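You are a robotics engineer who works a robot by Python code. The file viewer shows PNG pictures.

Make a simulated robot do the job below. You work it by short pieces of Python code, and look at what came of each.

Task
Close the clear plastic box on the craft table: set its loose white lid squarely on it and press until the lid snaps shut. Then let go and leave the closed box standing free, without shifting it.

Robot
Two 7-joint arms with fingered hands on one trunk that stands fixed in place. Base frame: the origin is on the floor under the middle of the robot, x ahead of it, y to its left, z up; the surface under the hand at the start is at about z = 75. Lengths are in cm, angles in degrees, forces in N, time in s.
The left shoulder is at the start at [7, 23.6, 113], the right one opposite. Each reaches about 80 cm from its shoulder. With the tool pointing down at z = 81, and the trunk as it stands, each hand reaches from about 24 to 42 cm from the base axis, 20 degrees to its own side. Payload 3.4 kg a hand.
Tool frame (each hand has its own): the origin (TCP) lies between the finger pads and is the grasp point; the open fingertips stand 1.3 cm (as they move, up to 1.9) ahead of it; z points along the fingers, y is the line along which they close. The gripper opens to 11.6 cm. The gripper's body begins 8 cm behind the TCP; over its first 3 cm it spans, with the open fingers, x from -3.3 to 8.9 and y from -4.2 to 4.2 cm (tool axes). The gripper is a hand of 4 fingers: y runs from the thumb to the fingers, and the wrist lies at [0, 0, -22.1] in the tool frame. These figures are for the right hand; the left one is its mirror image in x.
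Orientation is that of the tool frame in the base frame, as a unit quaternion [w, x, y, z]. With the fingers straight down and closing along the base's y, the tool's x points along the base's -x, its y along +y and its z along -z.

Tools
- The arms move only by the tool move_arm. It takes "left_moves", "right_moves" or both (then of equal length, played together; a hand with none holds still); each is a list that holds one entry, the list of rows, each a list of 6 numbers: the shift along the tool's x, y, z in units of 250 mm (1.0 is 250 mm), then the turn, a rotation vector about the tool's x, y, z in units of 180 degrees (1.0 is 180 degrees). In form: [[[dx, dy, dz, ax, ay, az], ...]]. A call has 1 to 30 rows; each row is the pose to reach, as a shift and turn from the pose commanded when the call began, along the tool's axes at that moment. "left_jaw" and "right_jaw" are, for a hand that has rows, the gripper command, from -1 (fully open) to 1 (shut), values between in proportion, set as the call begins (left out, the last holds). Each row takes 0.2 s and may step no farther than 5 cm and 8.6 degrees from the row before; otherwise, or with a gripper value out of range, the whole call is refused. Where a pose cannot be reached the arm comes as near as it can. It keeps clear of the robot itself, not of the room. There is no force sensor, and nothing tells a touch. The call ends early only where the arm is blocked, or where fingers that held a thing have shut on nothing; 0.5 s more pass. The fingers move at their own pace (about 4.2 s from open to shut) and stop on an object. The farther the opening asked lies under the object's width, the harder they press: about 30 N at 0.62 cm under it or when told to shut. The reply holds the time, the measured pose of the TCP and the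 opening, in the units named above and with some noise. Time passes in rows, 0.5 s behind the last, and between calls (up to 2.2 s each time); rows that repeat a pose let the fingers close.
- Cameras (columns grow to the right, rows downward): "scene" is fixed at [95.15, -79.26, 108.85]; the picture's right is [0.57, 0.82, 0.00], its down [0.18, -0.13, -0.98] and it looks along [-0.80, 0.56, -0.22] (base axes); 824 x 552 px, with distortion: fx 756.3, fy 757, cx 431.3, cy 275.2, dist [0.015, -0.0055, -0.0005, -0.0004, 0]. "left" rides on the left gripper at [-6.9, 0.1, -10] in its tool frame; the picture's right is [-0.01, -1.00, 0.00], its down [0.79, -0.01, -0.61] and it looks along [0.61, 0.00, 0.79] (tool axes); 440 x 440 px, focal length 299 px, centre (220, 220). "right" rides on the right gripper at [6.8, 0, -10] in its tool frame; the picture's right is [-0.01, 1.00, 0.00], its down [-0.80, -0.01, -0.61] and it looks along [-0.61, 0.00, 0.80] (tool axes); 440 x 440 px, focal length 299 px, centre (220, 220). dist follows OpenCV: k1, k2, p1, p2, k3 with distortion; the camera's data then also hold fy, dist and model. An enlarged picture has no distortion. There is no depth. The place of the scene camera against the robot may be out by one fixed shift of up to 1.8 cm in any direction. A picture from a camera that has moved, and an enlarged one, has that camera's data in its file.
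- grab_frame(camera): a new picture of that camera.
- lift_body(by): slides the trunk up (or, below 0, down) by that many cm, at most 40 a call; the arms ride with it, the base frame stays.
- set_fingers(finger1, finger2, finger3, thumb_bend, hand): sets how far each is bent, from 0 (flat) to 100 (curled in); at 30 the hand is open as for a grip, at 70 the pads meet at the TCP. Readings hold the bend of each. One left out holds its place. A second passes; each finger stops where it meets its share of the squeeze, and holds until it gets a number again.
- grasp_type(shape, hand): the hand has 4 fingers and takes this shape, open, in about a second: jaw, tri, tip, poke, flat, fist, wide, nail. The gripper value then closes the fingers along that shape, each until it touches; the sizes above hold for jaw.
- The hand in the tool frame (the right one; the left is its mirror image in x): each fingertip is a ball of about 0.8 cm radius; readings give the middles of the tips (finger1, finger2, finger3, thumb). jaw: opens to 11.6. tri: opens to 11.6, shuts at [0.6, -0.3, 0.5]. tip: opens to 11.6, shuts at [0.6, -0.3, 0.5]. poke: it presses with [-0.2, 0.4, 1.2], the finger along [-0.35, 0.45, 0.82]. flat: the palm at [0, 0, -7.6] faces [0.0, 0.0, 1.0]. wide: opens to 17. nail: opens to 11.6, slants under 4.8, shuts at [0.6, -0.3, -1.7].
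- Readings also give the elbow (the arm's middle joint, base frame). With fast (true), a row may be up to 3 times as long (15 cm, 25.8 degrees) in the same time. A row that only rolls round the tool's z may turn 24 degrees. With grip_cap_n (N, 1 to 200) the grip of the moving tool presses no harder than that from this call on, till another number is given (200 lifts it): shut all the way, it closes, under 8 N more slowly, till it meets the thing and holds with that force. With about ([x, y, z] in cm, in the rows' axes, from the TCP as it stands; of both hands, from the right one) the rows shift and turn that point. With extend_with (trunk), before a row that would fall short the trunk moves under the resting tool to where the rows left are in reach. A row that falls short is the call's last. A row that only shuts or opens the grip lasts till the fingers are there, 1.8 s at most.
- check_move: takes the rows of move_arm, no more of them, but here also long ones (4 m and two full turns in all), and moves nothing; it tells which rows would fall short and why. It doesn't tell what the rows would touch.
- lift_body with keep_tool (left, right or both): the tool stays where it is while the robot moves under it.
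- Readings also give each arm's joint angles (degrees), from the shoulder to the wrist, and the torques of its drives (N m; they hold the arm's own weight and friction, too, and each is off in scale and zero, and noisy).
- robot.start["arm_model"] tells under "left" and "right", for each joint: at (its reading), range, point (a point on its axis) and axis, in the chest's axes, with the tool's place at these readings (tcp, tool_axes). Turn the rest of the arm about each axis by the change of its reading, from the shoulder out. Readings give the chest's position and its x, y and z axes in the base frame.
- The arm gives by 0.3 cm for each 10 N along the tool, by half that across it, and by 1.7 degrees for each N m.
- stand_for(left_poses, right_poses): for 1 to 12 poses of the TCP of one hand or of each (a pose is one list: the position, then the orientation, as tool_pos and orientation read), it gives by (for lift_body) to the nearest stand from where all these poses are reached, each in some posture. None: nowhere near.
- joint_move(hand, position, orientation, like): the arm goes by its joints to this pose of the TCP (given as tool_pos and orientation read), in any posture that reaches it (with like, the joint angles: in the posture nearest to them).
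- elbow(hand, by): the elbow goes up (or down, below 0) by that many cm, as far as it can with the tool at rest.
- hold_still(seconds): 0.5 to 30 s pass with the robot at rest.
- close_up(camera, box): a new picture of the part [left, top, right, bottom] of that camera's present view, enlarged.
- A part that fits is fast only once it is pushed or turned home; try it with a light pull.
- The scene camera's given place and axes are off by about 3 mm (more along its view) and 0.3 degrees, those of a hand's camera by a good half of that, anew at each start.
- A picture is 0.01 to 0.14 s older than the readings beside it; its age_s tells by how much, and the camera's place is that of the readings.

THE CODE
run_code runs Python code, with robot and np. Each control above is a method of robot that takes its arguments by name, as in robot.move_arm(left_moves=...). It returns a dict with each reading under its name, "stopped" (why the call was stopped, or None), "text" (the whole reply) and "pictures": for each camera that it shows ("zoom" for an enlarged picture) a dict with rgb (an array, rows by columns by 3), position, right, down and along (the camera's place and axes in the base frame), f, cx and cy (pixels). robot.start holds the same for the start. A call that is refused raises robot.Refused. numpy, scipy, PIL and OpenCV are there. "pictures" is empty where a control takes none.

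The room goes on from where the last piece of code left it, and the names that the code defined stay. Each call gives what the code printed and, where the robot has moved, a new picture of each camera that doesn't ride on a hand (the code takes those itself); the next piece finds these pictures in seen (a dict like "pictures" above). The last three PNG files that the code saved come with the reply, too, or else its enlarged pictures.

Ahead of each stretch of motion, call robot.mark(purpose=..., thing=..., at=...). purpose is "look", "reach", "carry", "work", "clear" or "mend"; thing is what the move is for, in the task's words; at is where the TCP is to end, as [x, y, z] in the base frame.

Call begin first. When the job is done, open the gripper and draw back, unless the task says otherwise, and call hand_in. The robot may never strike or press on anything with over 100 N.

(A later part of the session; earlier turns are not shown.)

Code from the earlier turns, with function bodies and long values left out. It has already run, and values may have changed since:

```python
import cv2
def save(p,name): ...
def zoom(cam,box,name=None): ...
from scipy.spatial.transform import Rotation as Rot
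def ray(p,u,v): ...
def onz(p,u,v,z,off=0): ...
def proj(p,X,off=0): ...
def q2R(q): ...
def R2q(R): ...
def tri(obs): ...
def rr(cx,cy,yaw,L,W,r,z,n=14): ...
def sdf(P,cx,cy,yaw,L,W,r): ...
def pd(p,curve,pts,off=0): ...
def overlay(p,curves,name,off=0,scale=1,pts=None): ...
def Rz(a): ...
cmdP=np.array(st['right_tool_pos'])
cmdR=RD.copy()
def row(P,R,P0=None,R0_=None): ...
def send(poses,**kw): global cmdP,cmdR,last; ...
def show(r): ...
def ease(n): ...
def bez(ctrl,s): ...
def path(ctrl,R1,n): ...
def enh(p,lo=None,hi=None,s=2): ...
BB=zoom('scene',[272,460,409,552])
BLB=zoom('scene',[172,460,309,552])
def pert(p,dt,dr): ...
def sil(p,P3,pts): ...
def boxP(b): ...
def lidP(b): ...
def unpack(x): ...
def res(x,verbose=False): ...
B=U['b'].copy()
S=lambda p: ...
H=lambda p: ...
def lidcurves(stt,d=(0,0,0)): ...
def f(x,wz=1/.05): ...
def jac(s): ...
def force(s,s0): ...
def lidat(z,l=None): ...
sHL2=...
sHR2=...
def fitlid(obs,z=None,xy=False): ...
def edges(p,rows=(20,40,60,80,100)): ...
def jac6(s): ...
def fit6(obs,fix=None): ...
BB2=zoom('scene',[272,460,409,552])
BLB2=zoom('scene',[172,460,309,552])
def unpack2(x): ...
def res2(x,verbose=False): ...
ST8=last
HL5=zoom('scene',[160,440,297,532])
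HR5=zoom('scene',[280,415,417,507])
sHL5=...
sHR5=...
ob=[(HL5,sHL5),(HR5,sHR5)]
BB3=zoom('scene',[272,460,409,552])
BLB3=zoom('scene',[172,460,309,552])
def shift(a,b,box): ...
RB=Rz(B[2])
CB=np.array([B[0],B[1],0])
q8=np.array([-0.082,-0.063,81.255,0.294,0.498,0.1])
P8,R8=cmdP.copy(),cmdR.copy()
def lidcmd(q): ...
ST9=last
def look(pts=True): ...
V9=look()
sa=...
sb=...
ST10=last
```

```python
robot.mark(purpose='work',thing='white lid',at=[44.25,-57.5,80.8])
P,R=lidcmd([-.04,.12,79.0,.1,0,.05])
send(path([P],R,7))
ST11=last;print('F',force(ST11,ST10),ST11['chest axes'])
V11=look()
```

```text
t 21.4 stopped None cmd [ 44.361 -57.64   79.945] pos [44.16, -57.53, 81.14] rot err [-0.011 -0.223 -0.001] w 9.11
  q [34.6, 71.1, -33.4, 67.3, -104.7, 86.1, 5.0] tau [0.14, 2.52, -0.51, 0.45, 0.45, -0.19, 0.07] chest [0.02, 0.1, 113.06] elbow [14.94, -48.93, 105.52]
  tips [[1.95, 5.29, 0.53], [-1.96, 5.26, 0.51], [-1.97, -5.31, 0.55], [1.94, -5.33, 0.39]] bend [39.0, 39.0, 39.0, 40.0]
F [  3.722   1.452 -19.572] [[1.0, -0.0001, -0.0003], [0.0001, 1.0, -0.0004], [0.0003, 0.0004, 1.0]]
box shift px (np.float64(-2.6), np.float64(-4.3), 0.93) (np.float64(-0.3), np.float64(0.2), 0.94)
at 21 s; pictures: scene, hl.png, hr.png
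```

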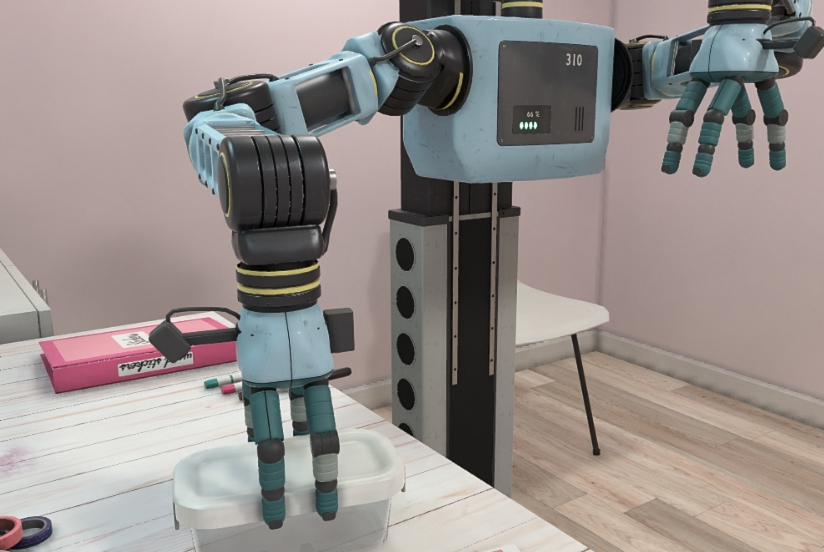

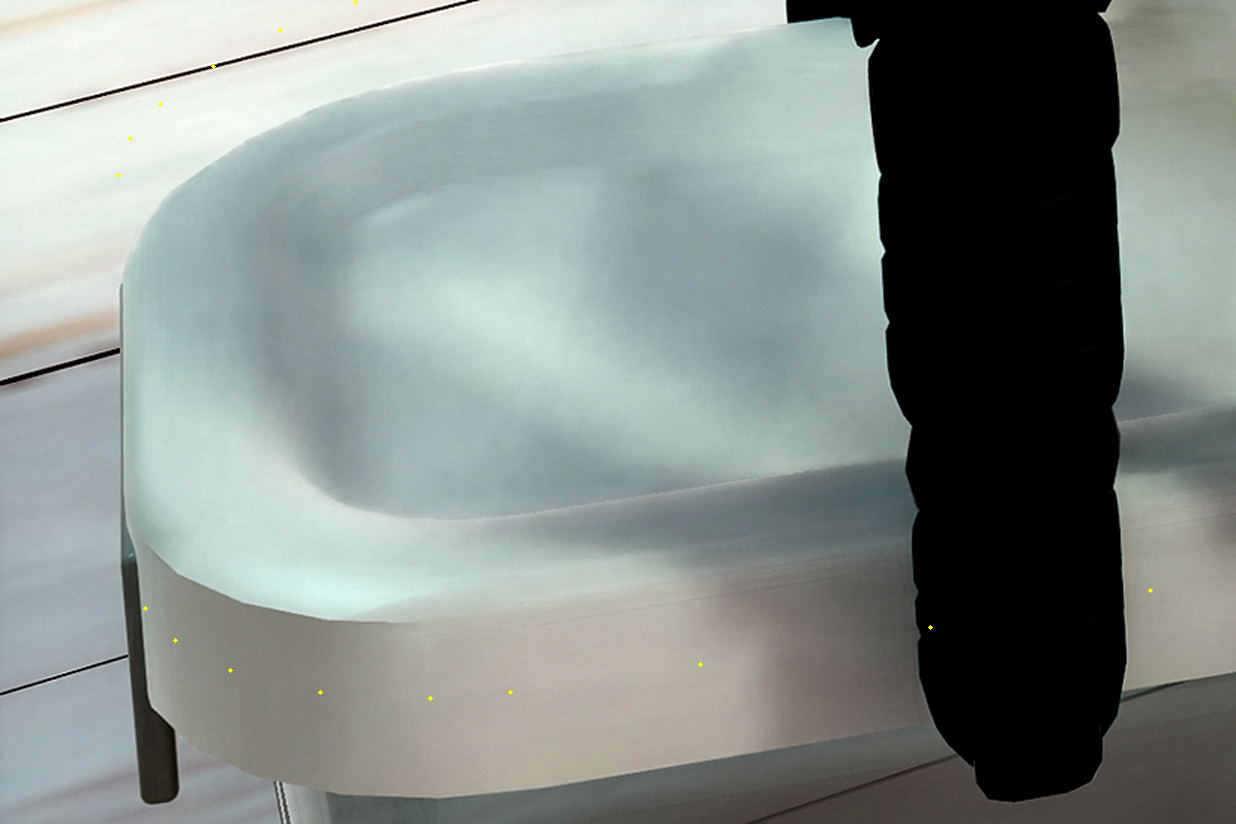

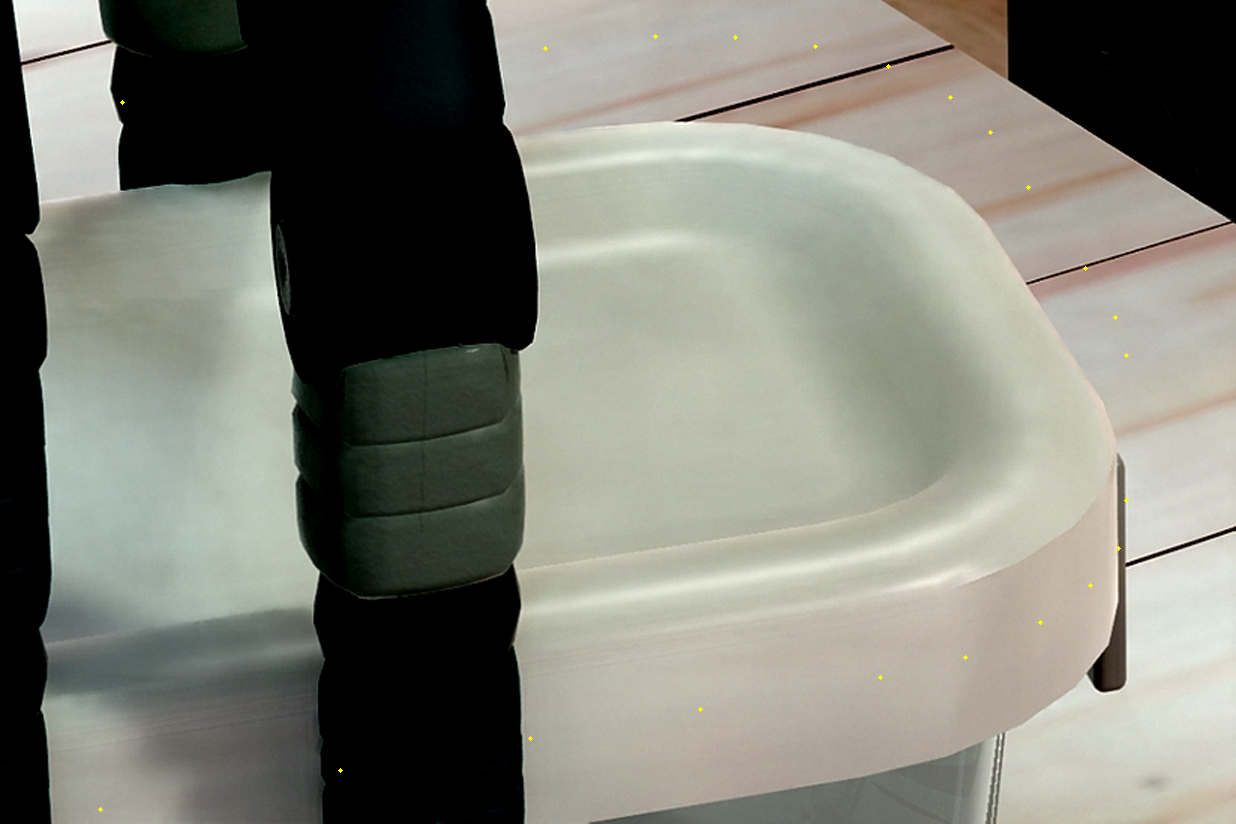

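```python
sa=np.array([(125,265),(138,233),(168,195),(220,159),(285,124),(360,95),(445,75),(788,23),(151,707),(182,739),(238,769),(325,792),(435,799),(515,793),(700,764),(935,727),(1150,687)])/1.5
sb=np.array([(122,190),(520,137),(650,122),(728,123),(805,133),(877,153),(937,181),(977,215),(1027,283),(1080,365),(1106,410),(1117,450),(1117,595),(1110,640),(1078,682),(1025,724),(950,755),(870,773),(700,804),(600,822)])/1.5
q11=fit6([(V11[0],sa),(V11[1],sb)]);sHL2o,sHR2o=sHL2,sHR2;sHL2,sHR2=sa,sb
P,R=lidcmd([-.04,.12,77.9,.1,0,.05])
send(path([P],R,6))
ST12=last;print('F',force(ST12,ST10),ST12['chest axes'])
V12=look()
```

```text
[ 0.004  0.256 80.071  0.166  0.015  0.15 ] 0.99 [0.006 0.026 0.013 0.055 0.051 0.146]
t 22.8 stopped None cmd [ 44.361 -57.64   78.845] pos [44.11, -57.55, 81.02] rot err [-0.103 -0.292 -0.094] w 9.1
  q [35.1, 70.4, -33.6, 66.2, -105.2, 85.9, 4.4] tau [-6.12, -3.6, -5.54, 0.05, 1.26, 0.19, 0.14] chest [-0.21, 0.19, 113.0] elbow [15.09, -48.74, 105.56]
  tips [[1.95, 5.29, 0.53], [-1.96, 5.26, 0.51], [-1.97, -5.31, 0.55], [1.94, -5.33, 0.39]] bend [39.0, 39.0, 39.0, 40.0]
F [  2.815   5.303 -35.656] [[1.0, 0.0, 0.0015], [0.0, 1.0, -0.0029], [-0.0015, 0.0029, 1.0]]
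box shift px (np.float64(-2.4), np.float64(-4.3), 0.94) (np.float64(0.2), np.float64(-0.2), 0.94)
at 23 s; pictures: scene, hl.png, hr.png
```

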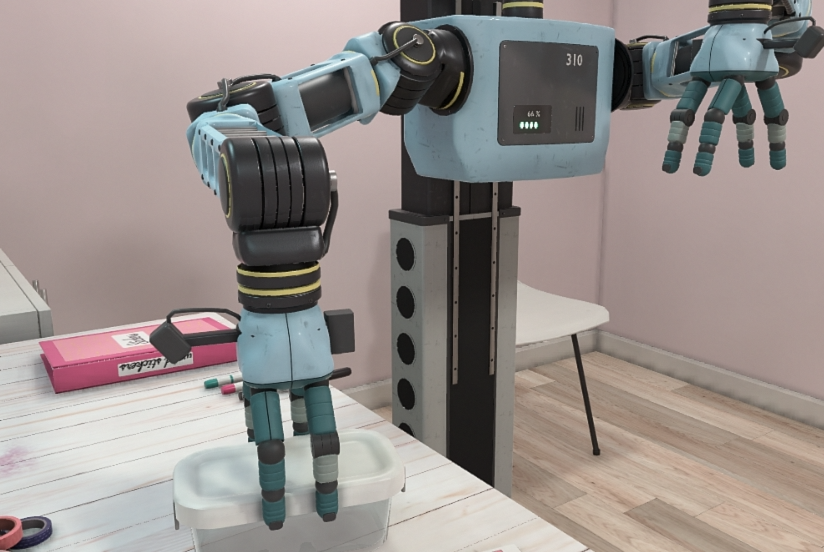

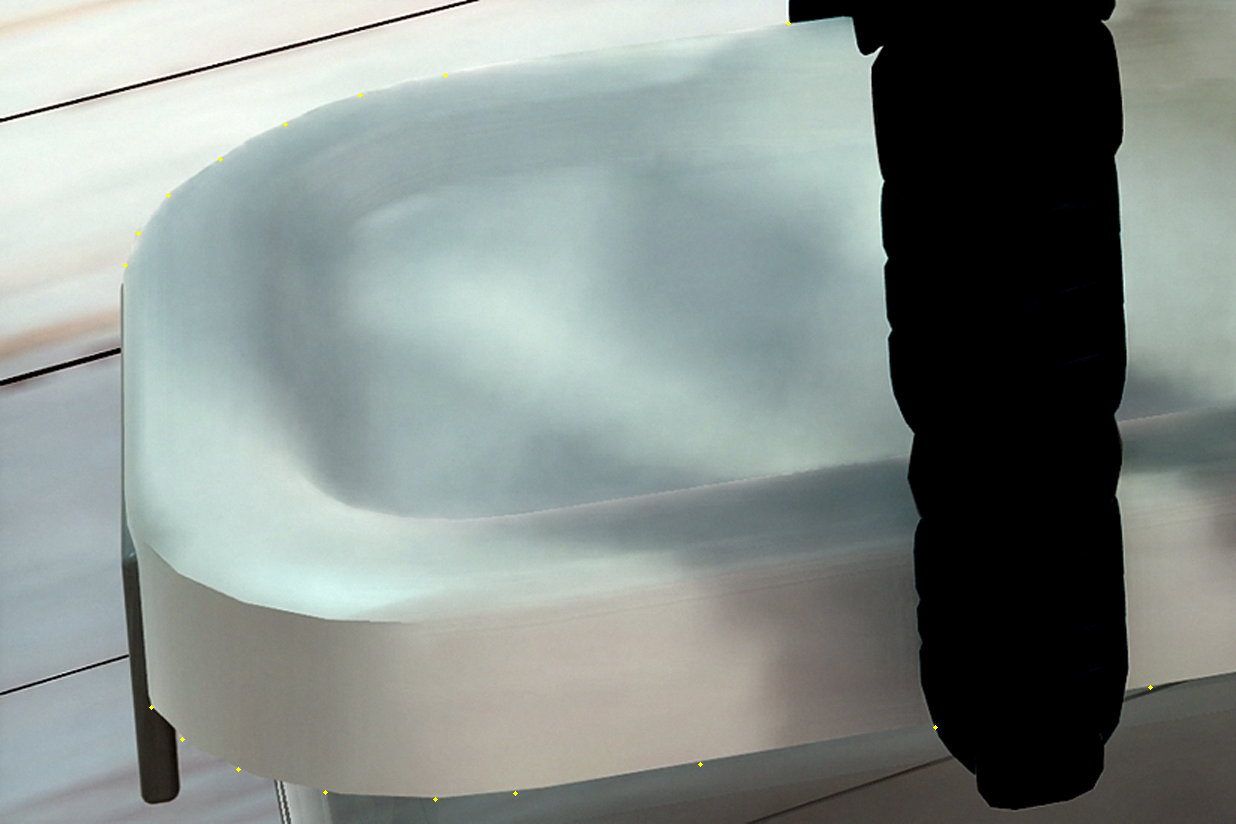

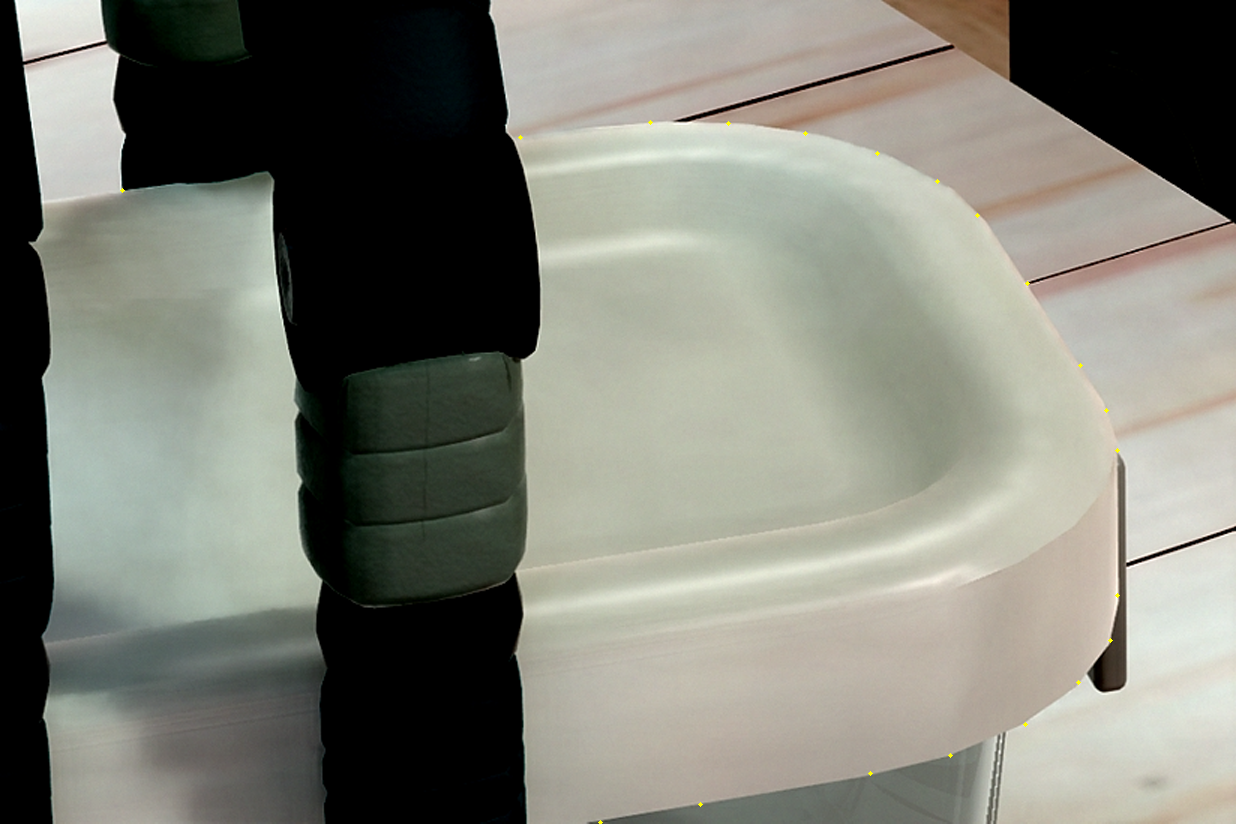

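```python
robot.mark(purpose='work',thing='white lid',at=[44.25,-57.5,81.5])
P,R=lidcmd([0.0,.14,80.38,.1,0,.05])
send(path([P],R,6))
ST13=last;print('F',force(ST13,ST10),ST13['chest axes'])
V13=look()
save({'rgb':np.vstack([np.hstack([enh(p,90,220)['rgb'][150:,:500],enh(q,90,220)['rgb'][150:,324:]]) for p,q in ((V12[3],V12[2]),(V13[3],V13[2]))])},'cmp.png')
print('box vs pressed',shift(V12[2],V13[2],(600,440,705,535)))
```

```text
t 24.5 stopped None cmd [ 44.353 -57.596  81.325] pos [44.25, -57.52, 81.36] rot err [ 0.173 -0.086 -0.092] w 9.11
  q [34.4, 72.0, -33.3, 68.8, -104.1, 86.5, 5.8] tau [5.99, 9.35, 4.59, 1.39, 0.01, 0.02, 0.05] chest [0.25, -0.27, 113.11] elbow [14.53, -49.01, 106.02]
  tips [[1.85, 5.42, 0.42], [-1.96, 5.26, 0.51], [-1.97, -5.31, 0.55], [1.94, -5.33, 0.39]] bend [39.0, 39.0, 39.0, 40.0]
F [ 1.034 -0.313 -0.673] [[1.0, 0.0002, -0.0027], [-0.0002, 1.0, 0.0023], [0.0027, -0.0023, 1.0]]
box shift px (np.float64(1.7), np.float64(-12.3), 0.65) (np.float64(5.6), np.float64(-1.7), 0.95)
box vs pressed (np.float64(4.8), np.float64(-12.3), 0.96)
at 24 s; pictures: scene, hl.png, hr.png, cmp.png
```

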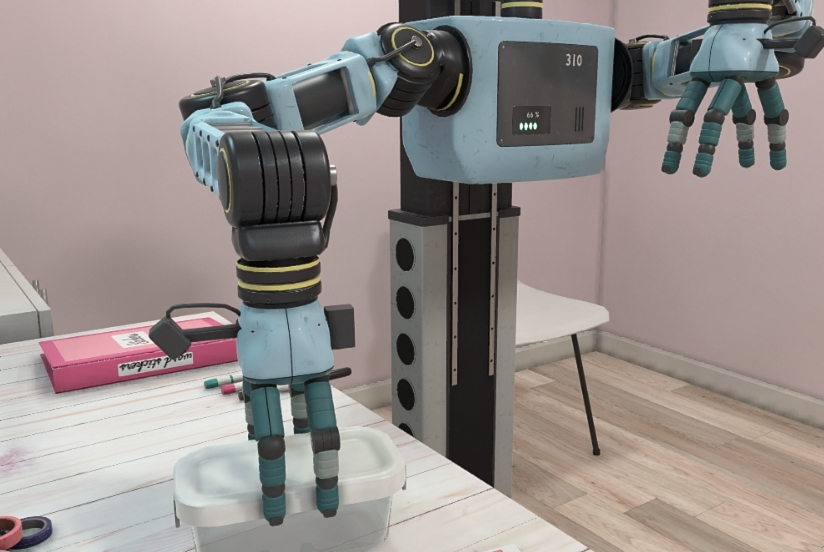

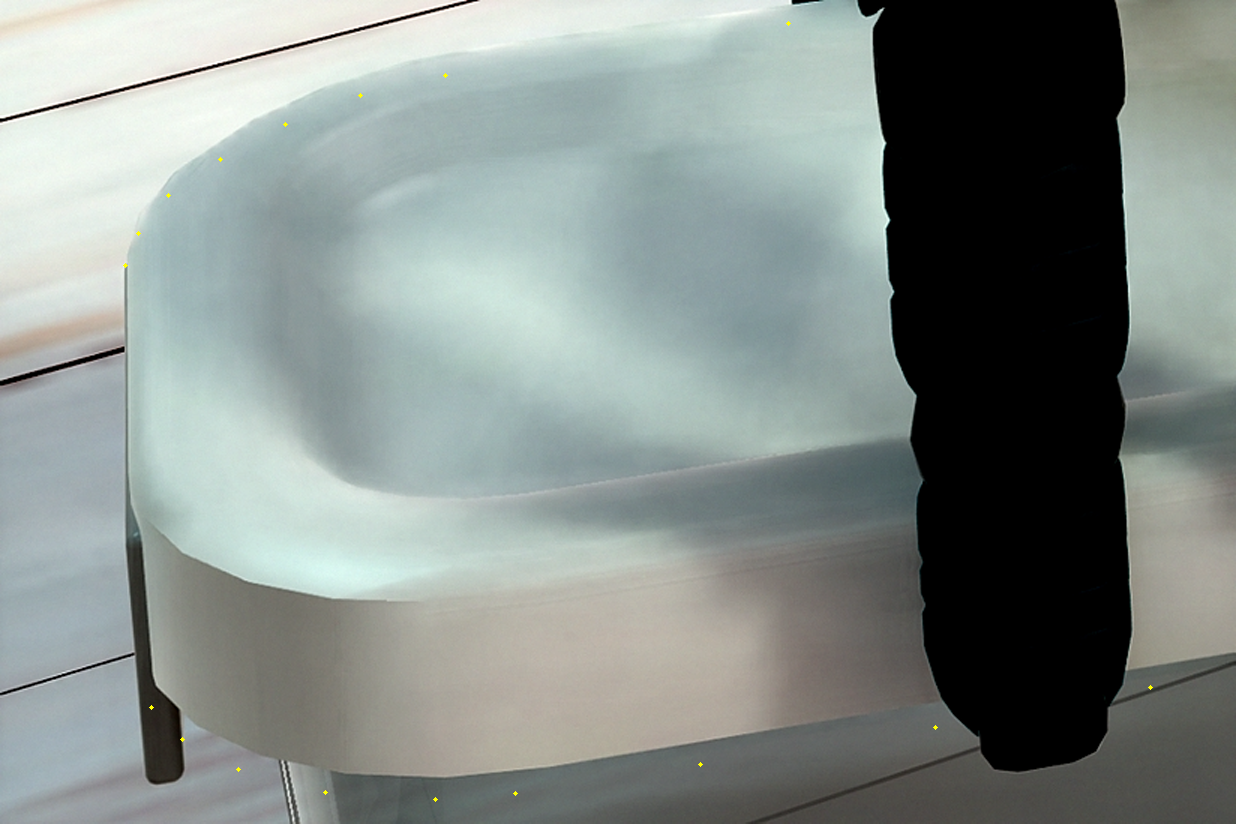

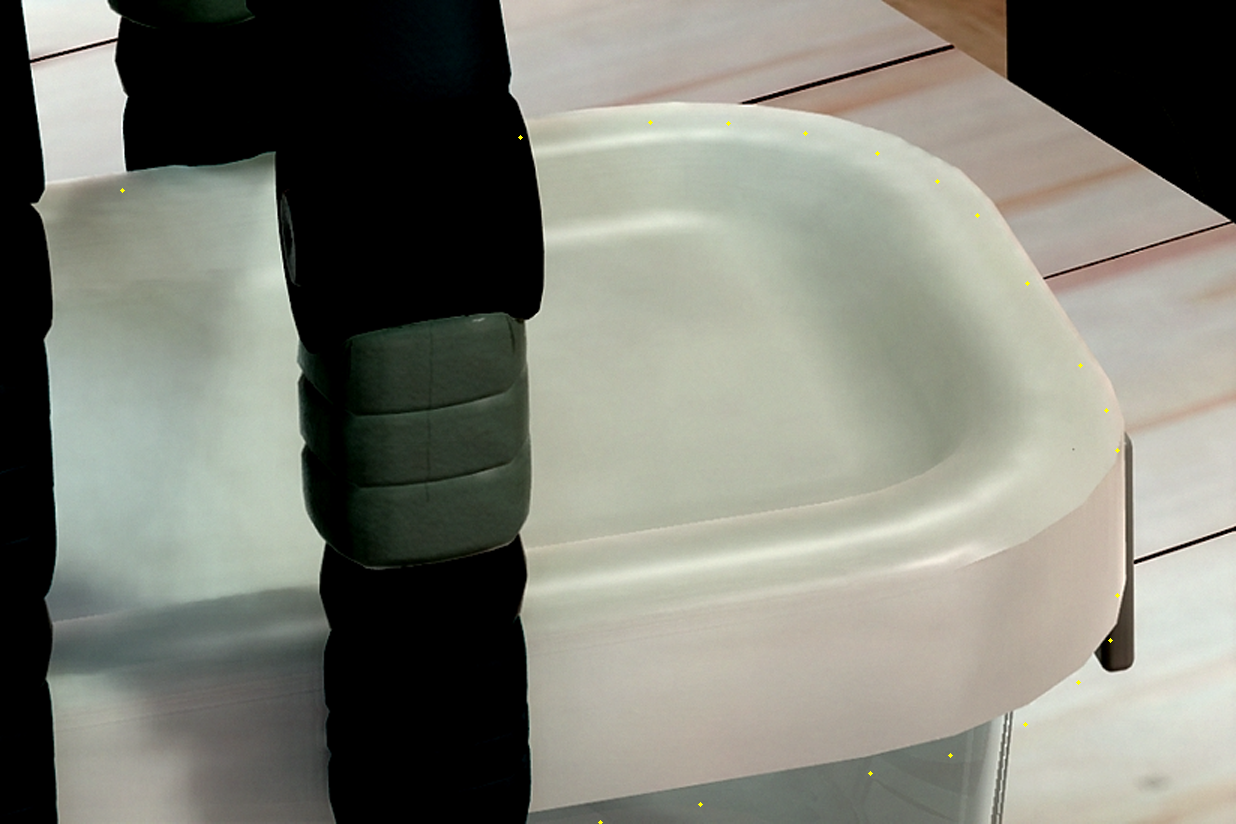

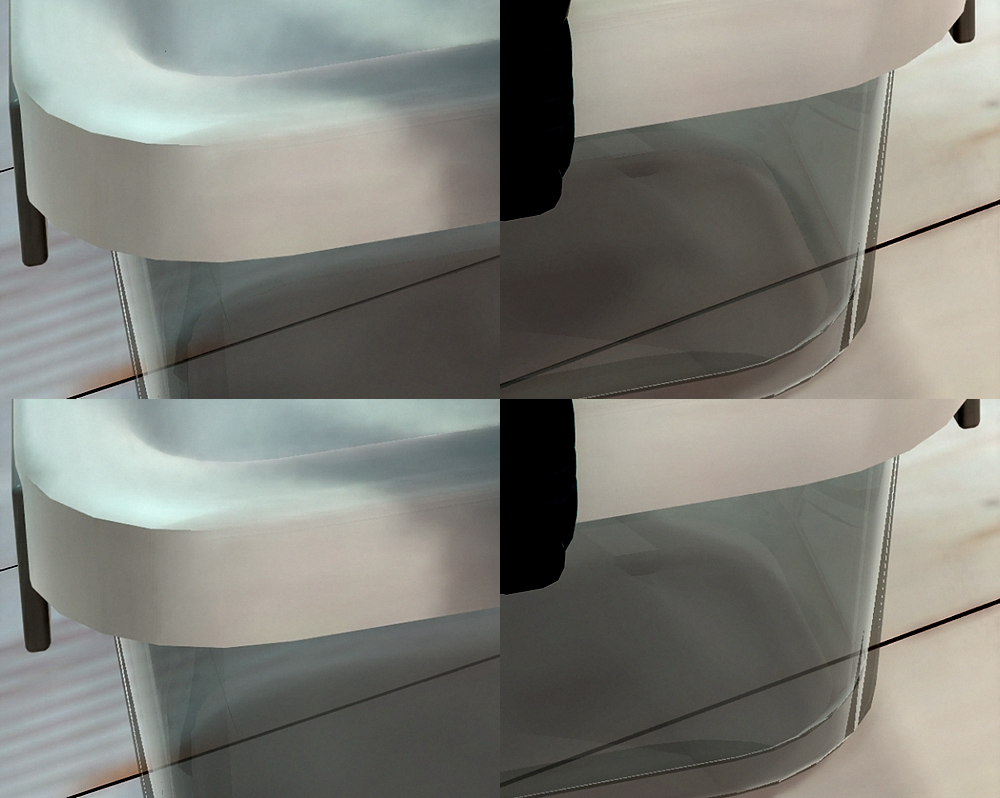

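```python
robot.mark(purpose='carry',thing='closed box',at=[44.3,-57.56,81.15])
P,R=lidcmd([-.03,.08,80.09,.1,0,.05])
send(path([P],R,2))
robot.mark(purpose='clear',thing='closed box',at=[42.5,-55,97])
send([(cmdP,cmdR)],right_jaw=-1)
assert last['right_gripper_width']>11.2
send(path([cmdP+[0,0,7],cmdP+[0,0,12],[42.5,-55,97]],cmdR,9))
V14=look()
Z17=zoom('scene',[150,370,424,552],'z17.png')
```

```text
t 25.2 stopped None cmd [ 44.402 -57.641  81.035] pos [44.15, -57.47, 81.24] rot err [ 0.081 -0.155 -0.093] w 9.11
  q [34.2, 71.9, -33.3, 68.6, -104.1, 86.2, 5.8] tau [5.82, 9.08, 4.23, 1.35, 0.02, 0.03, 0.07] chest [0.26, -0.28, 113.12] elbow [14.53, -49.01, 106.02]
  tips [[1.94, 5.34, 0.54], [-1.96, 5.26, 0.51], [-1.97, -5.31, 0.55], [1.94, -5.33, 0.39]] bend [39.0, 39.0, 39.0, 40.0]
t 26.5 stopped None cmd [ 44.402 -57.641  81.035] pos [44.14, -57.47, 81.2] rot err [ 0.081 -0.155 -0.093] w 11.56
  q [34.2, 71.9, -33.4, 68.6, -104.1, 86.1, 5.8] tau [5.51, 9.46, 4.48, 1.49, 0.1, -0.03, 0.09] chest [0.26, -0.27, 113.12] elbow [14.53, -49.01, 106.02]
  tips [[1.8, 6.61, 0.55], [-1.95, 6.61, 0.55], [-1.96, -6.61, 0.53], [1.86, -6.62, 0.39]] bend [30.0, 30.0, 30.0, 30.0]
t 28.7 stopped None cmd [ 42.5 -55.   97. ] pos [42.45, -54.98, 97.12] rot err [ 0.081 -0.155 -0.093] w 11.54
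  q [46.3, 80.3, -27.8, 82.2, -99.2, 107.0, 13.4] tau [5.37, 8.18, 4.82, 1.11, 0.18, 0.01, 0.05] chest [0.25, -0.26, 113.12] elbow [13.15, -50.09, 110.79]
  tips [[1.8, 6.61, 0.55], [-1.95, 6.61, 0.55], [-1.96, -6.61, 0.53], [1.86, -6.62, 0.39]] bend [30.0, 30.0, 30.0, 31.0]
box shift px (np.float64(0.4), np.float64(-3.2), 0.94) (np.float64(2.2), np.float64(-0.6), 0.94)
at 29 s; pictures: scene, hl.png, hr.png, z17.png
```

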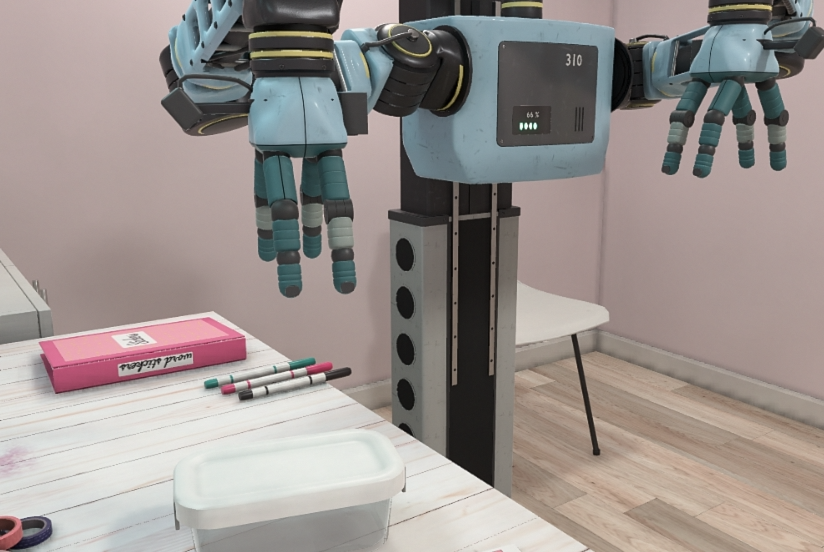

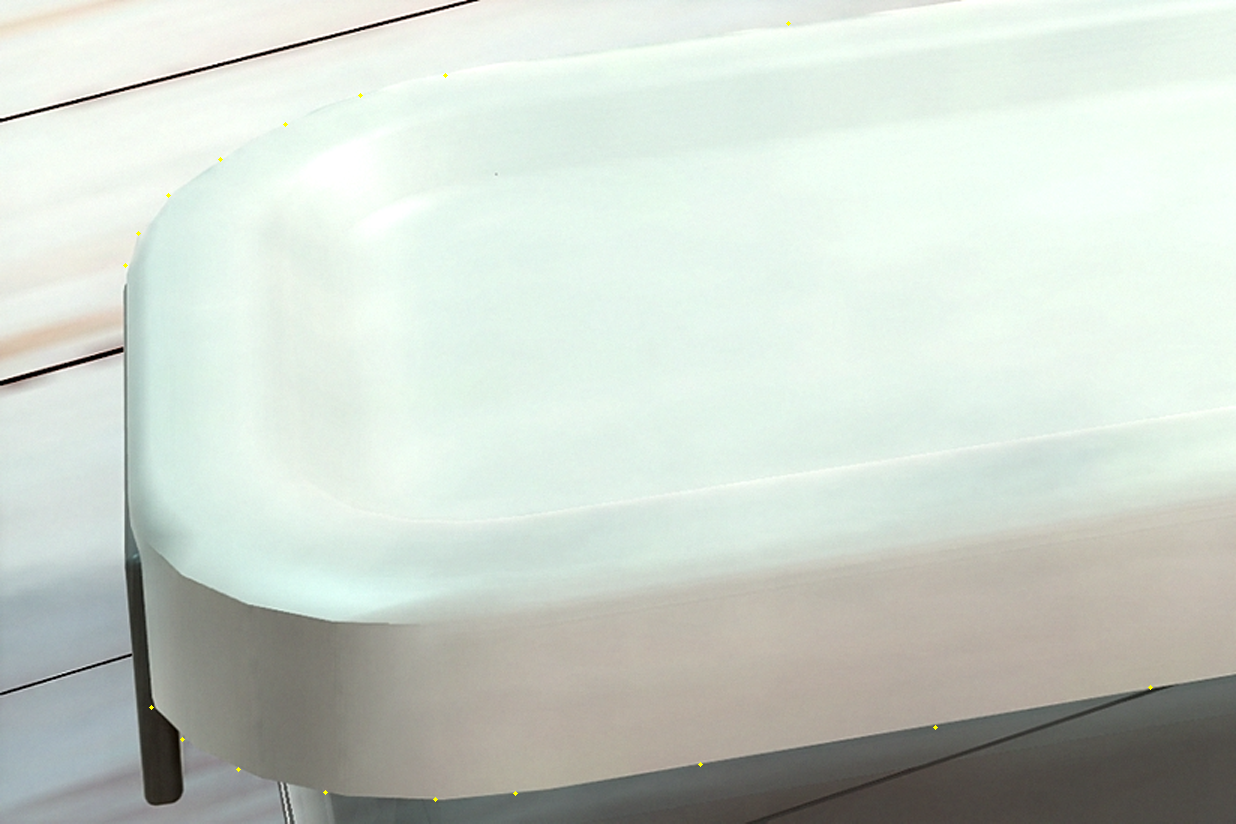

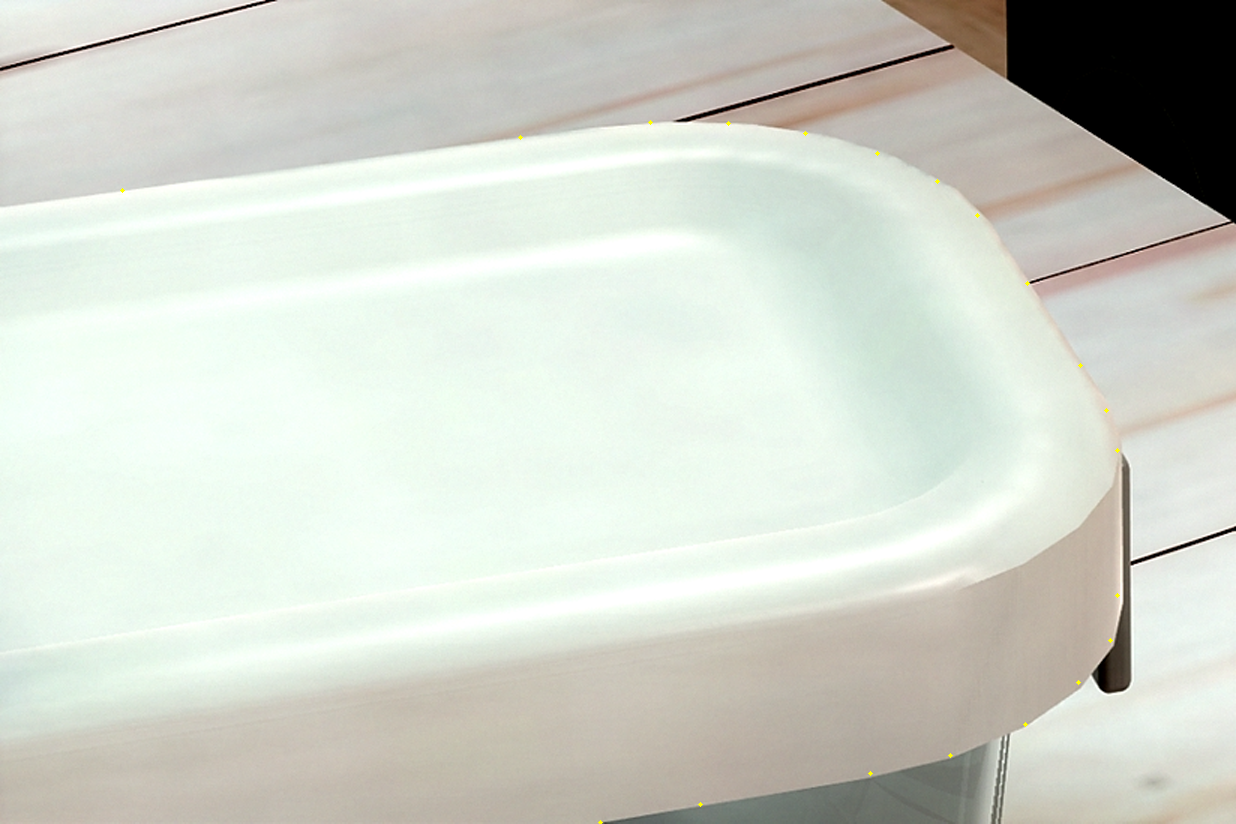

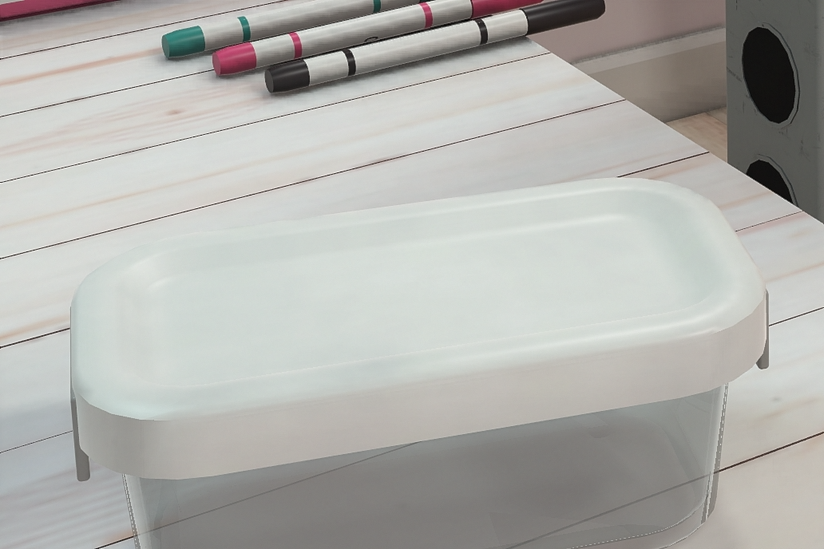

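Request:
hand_in()

```text
Handed in.
```

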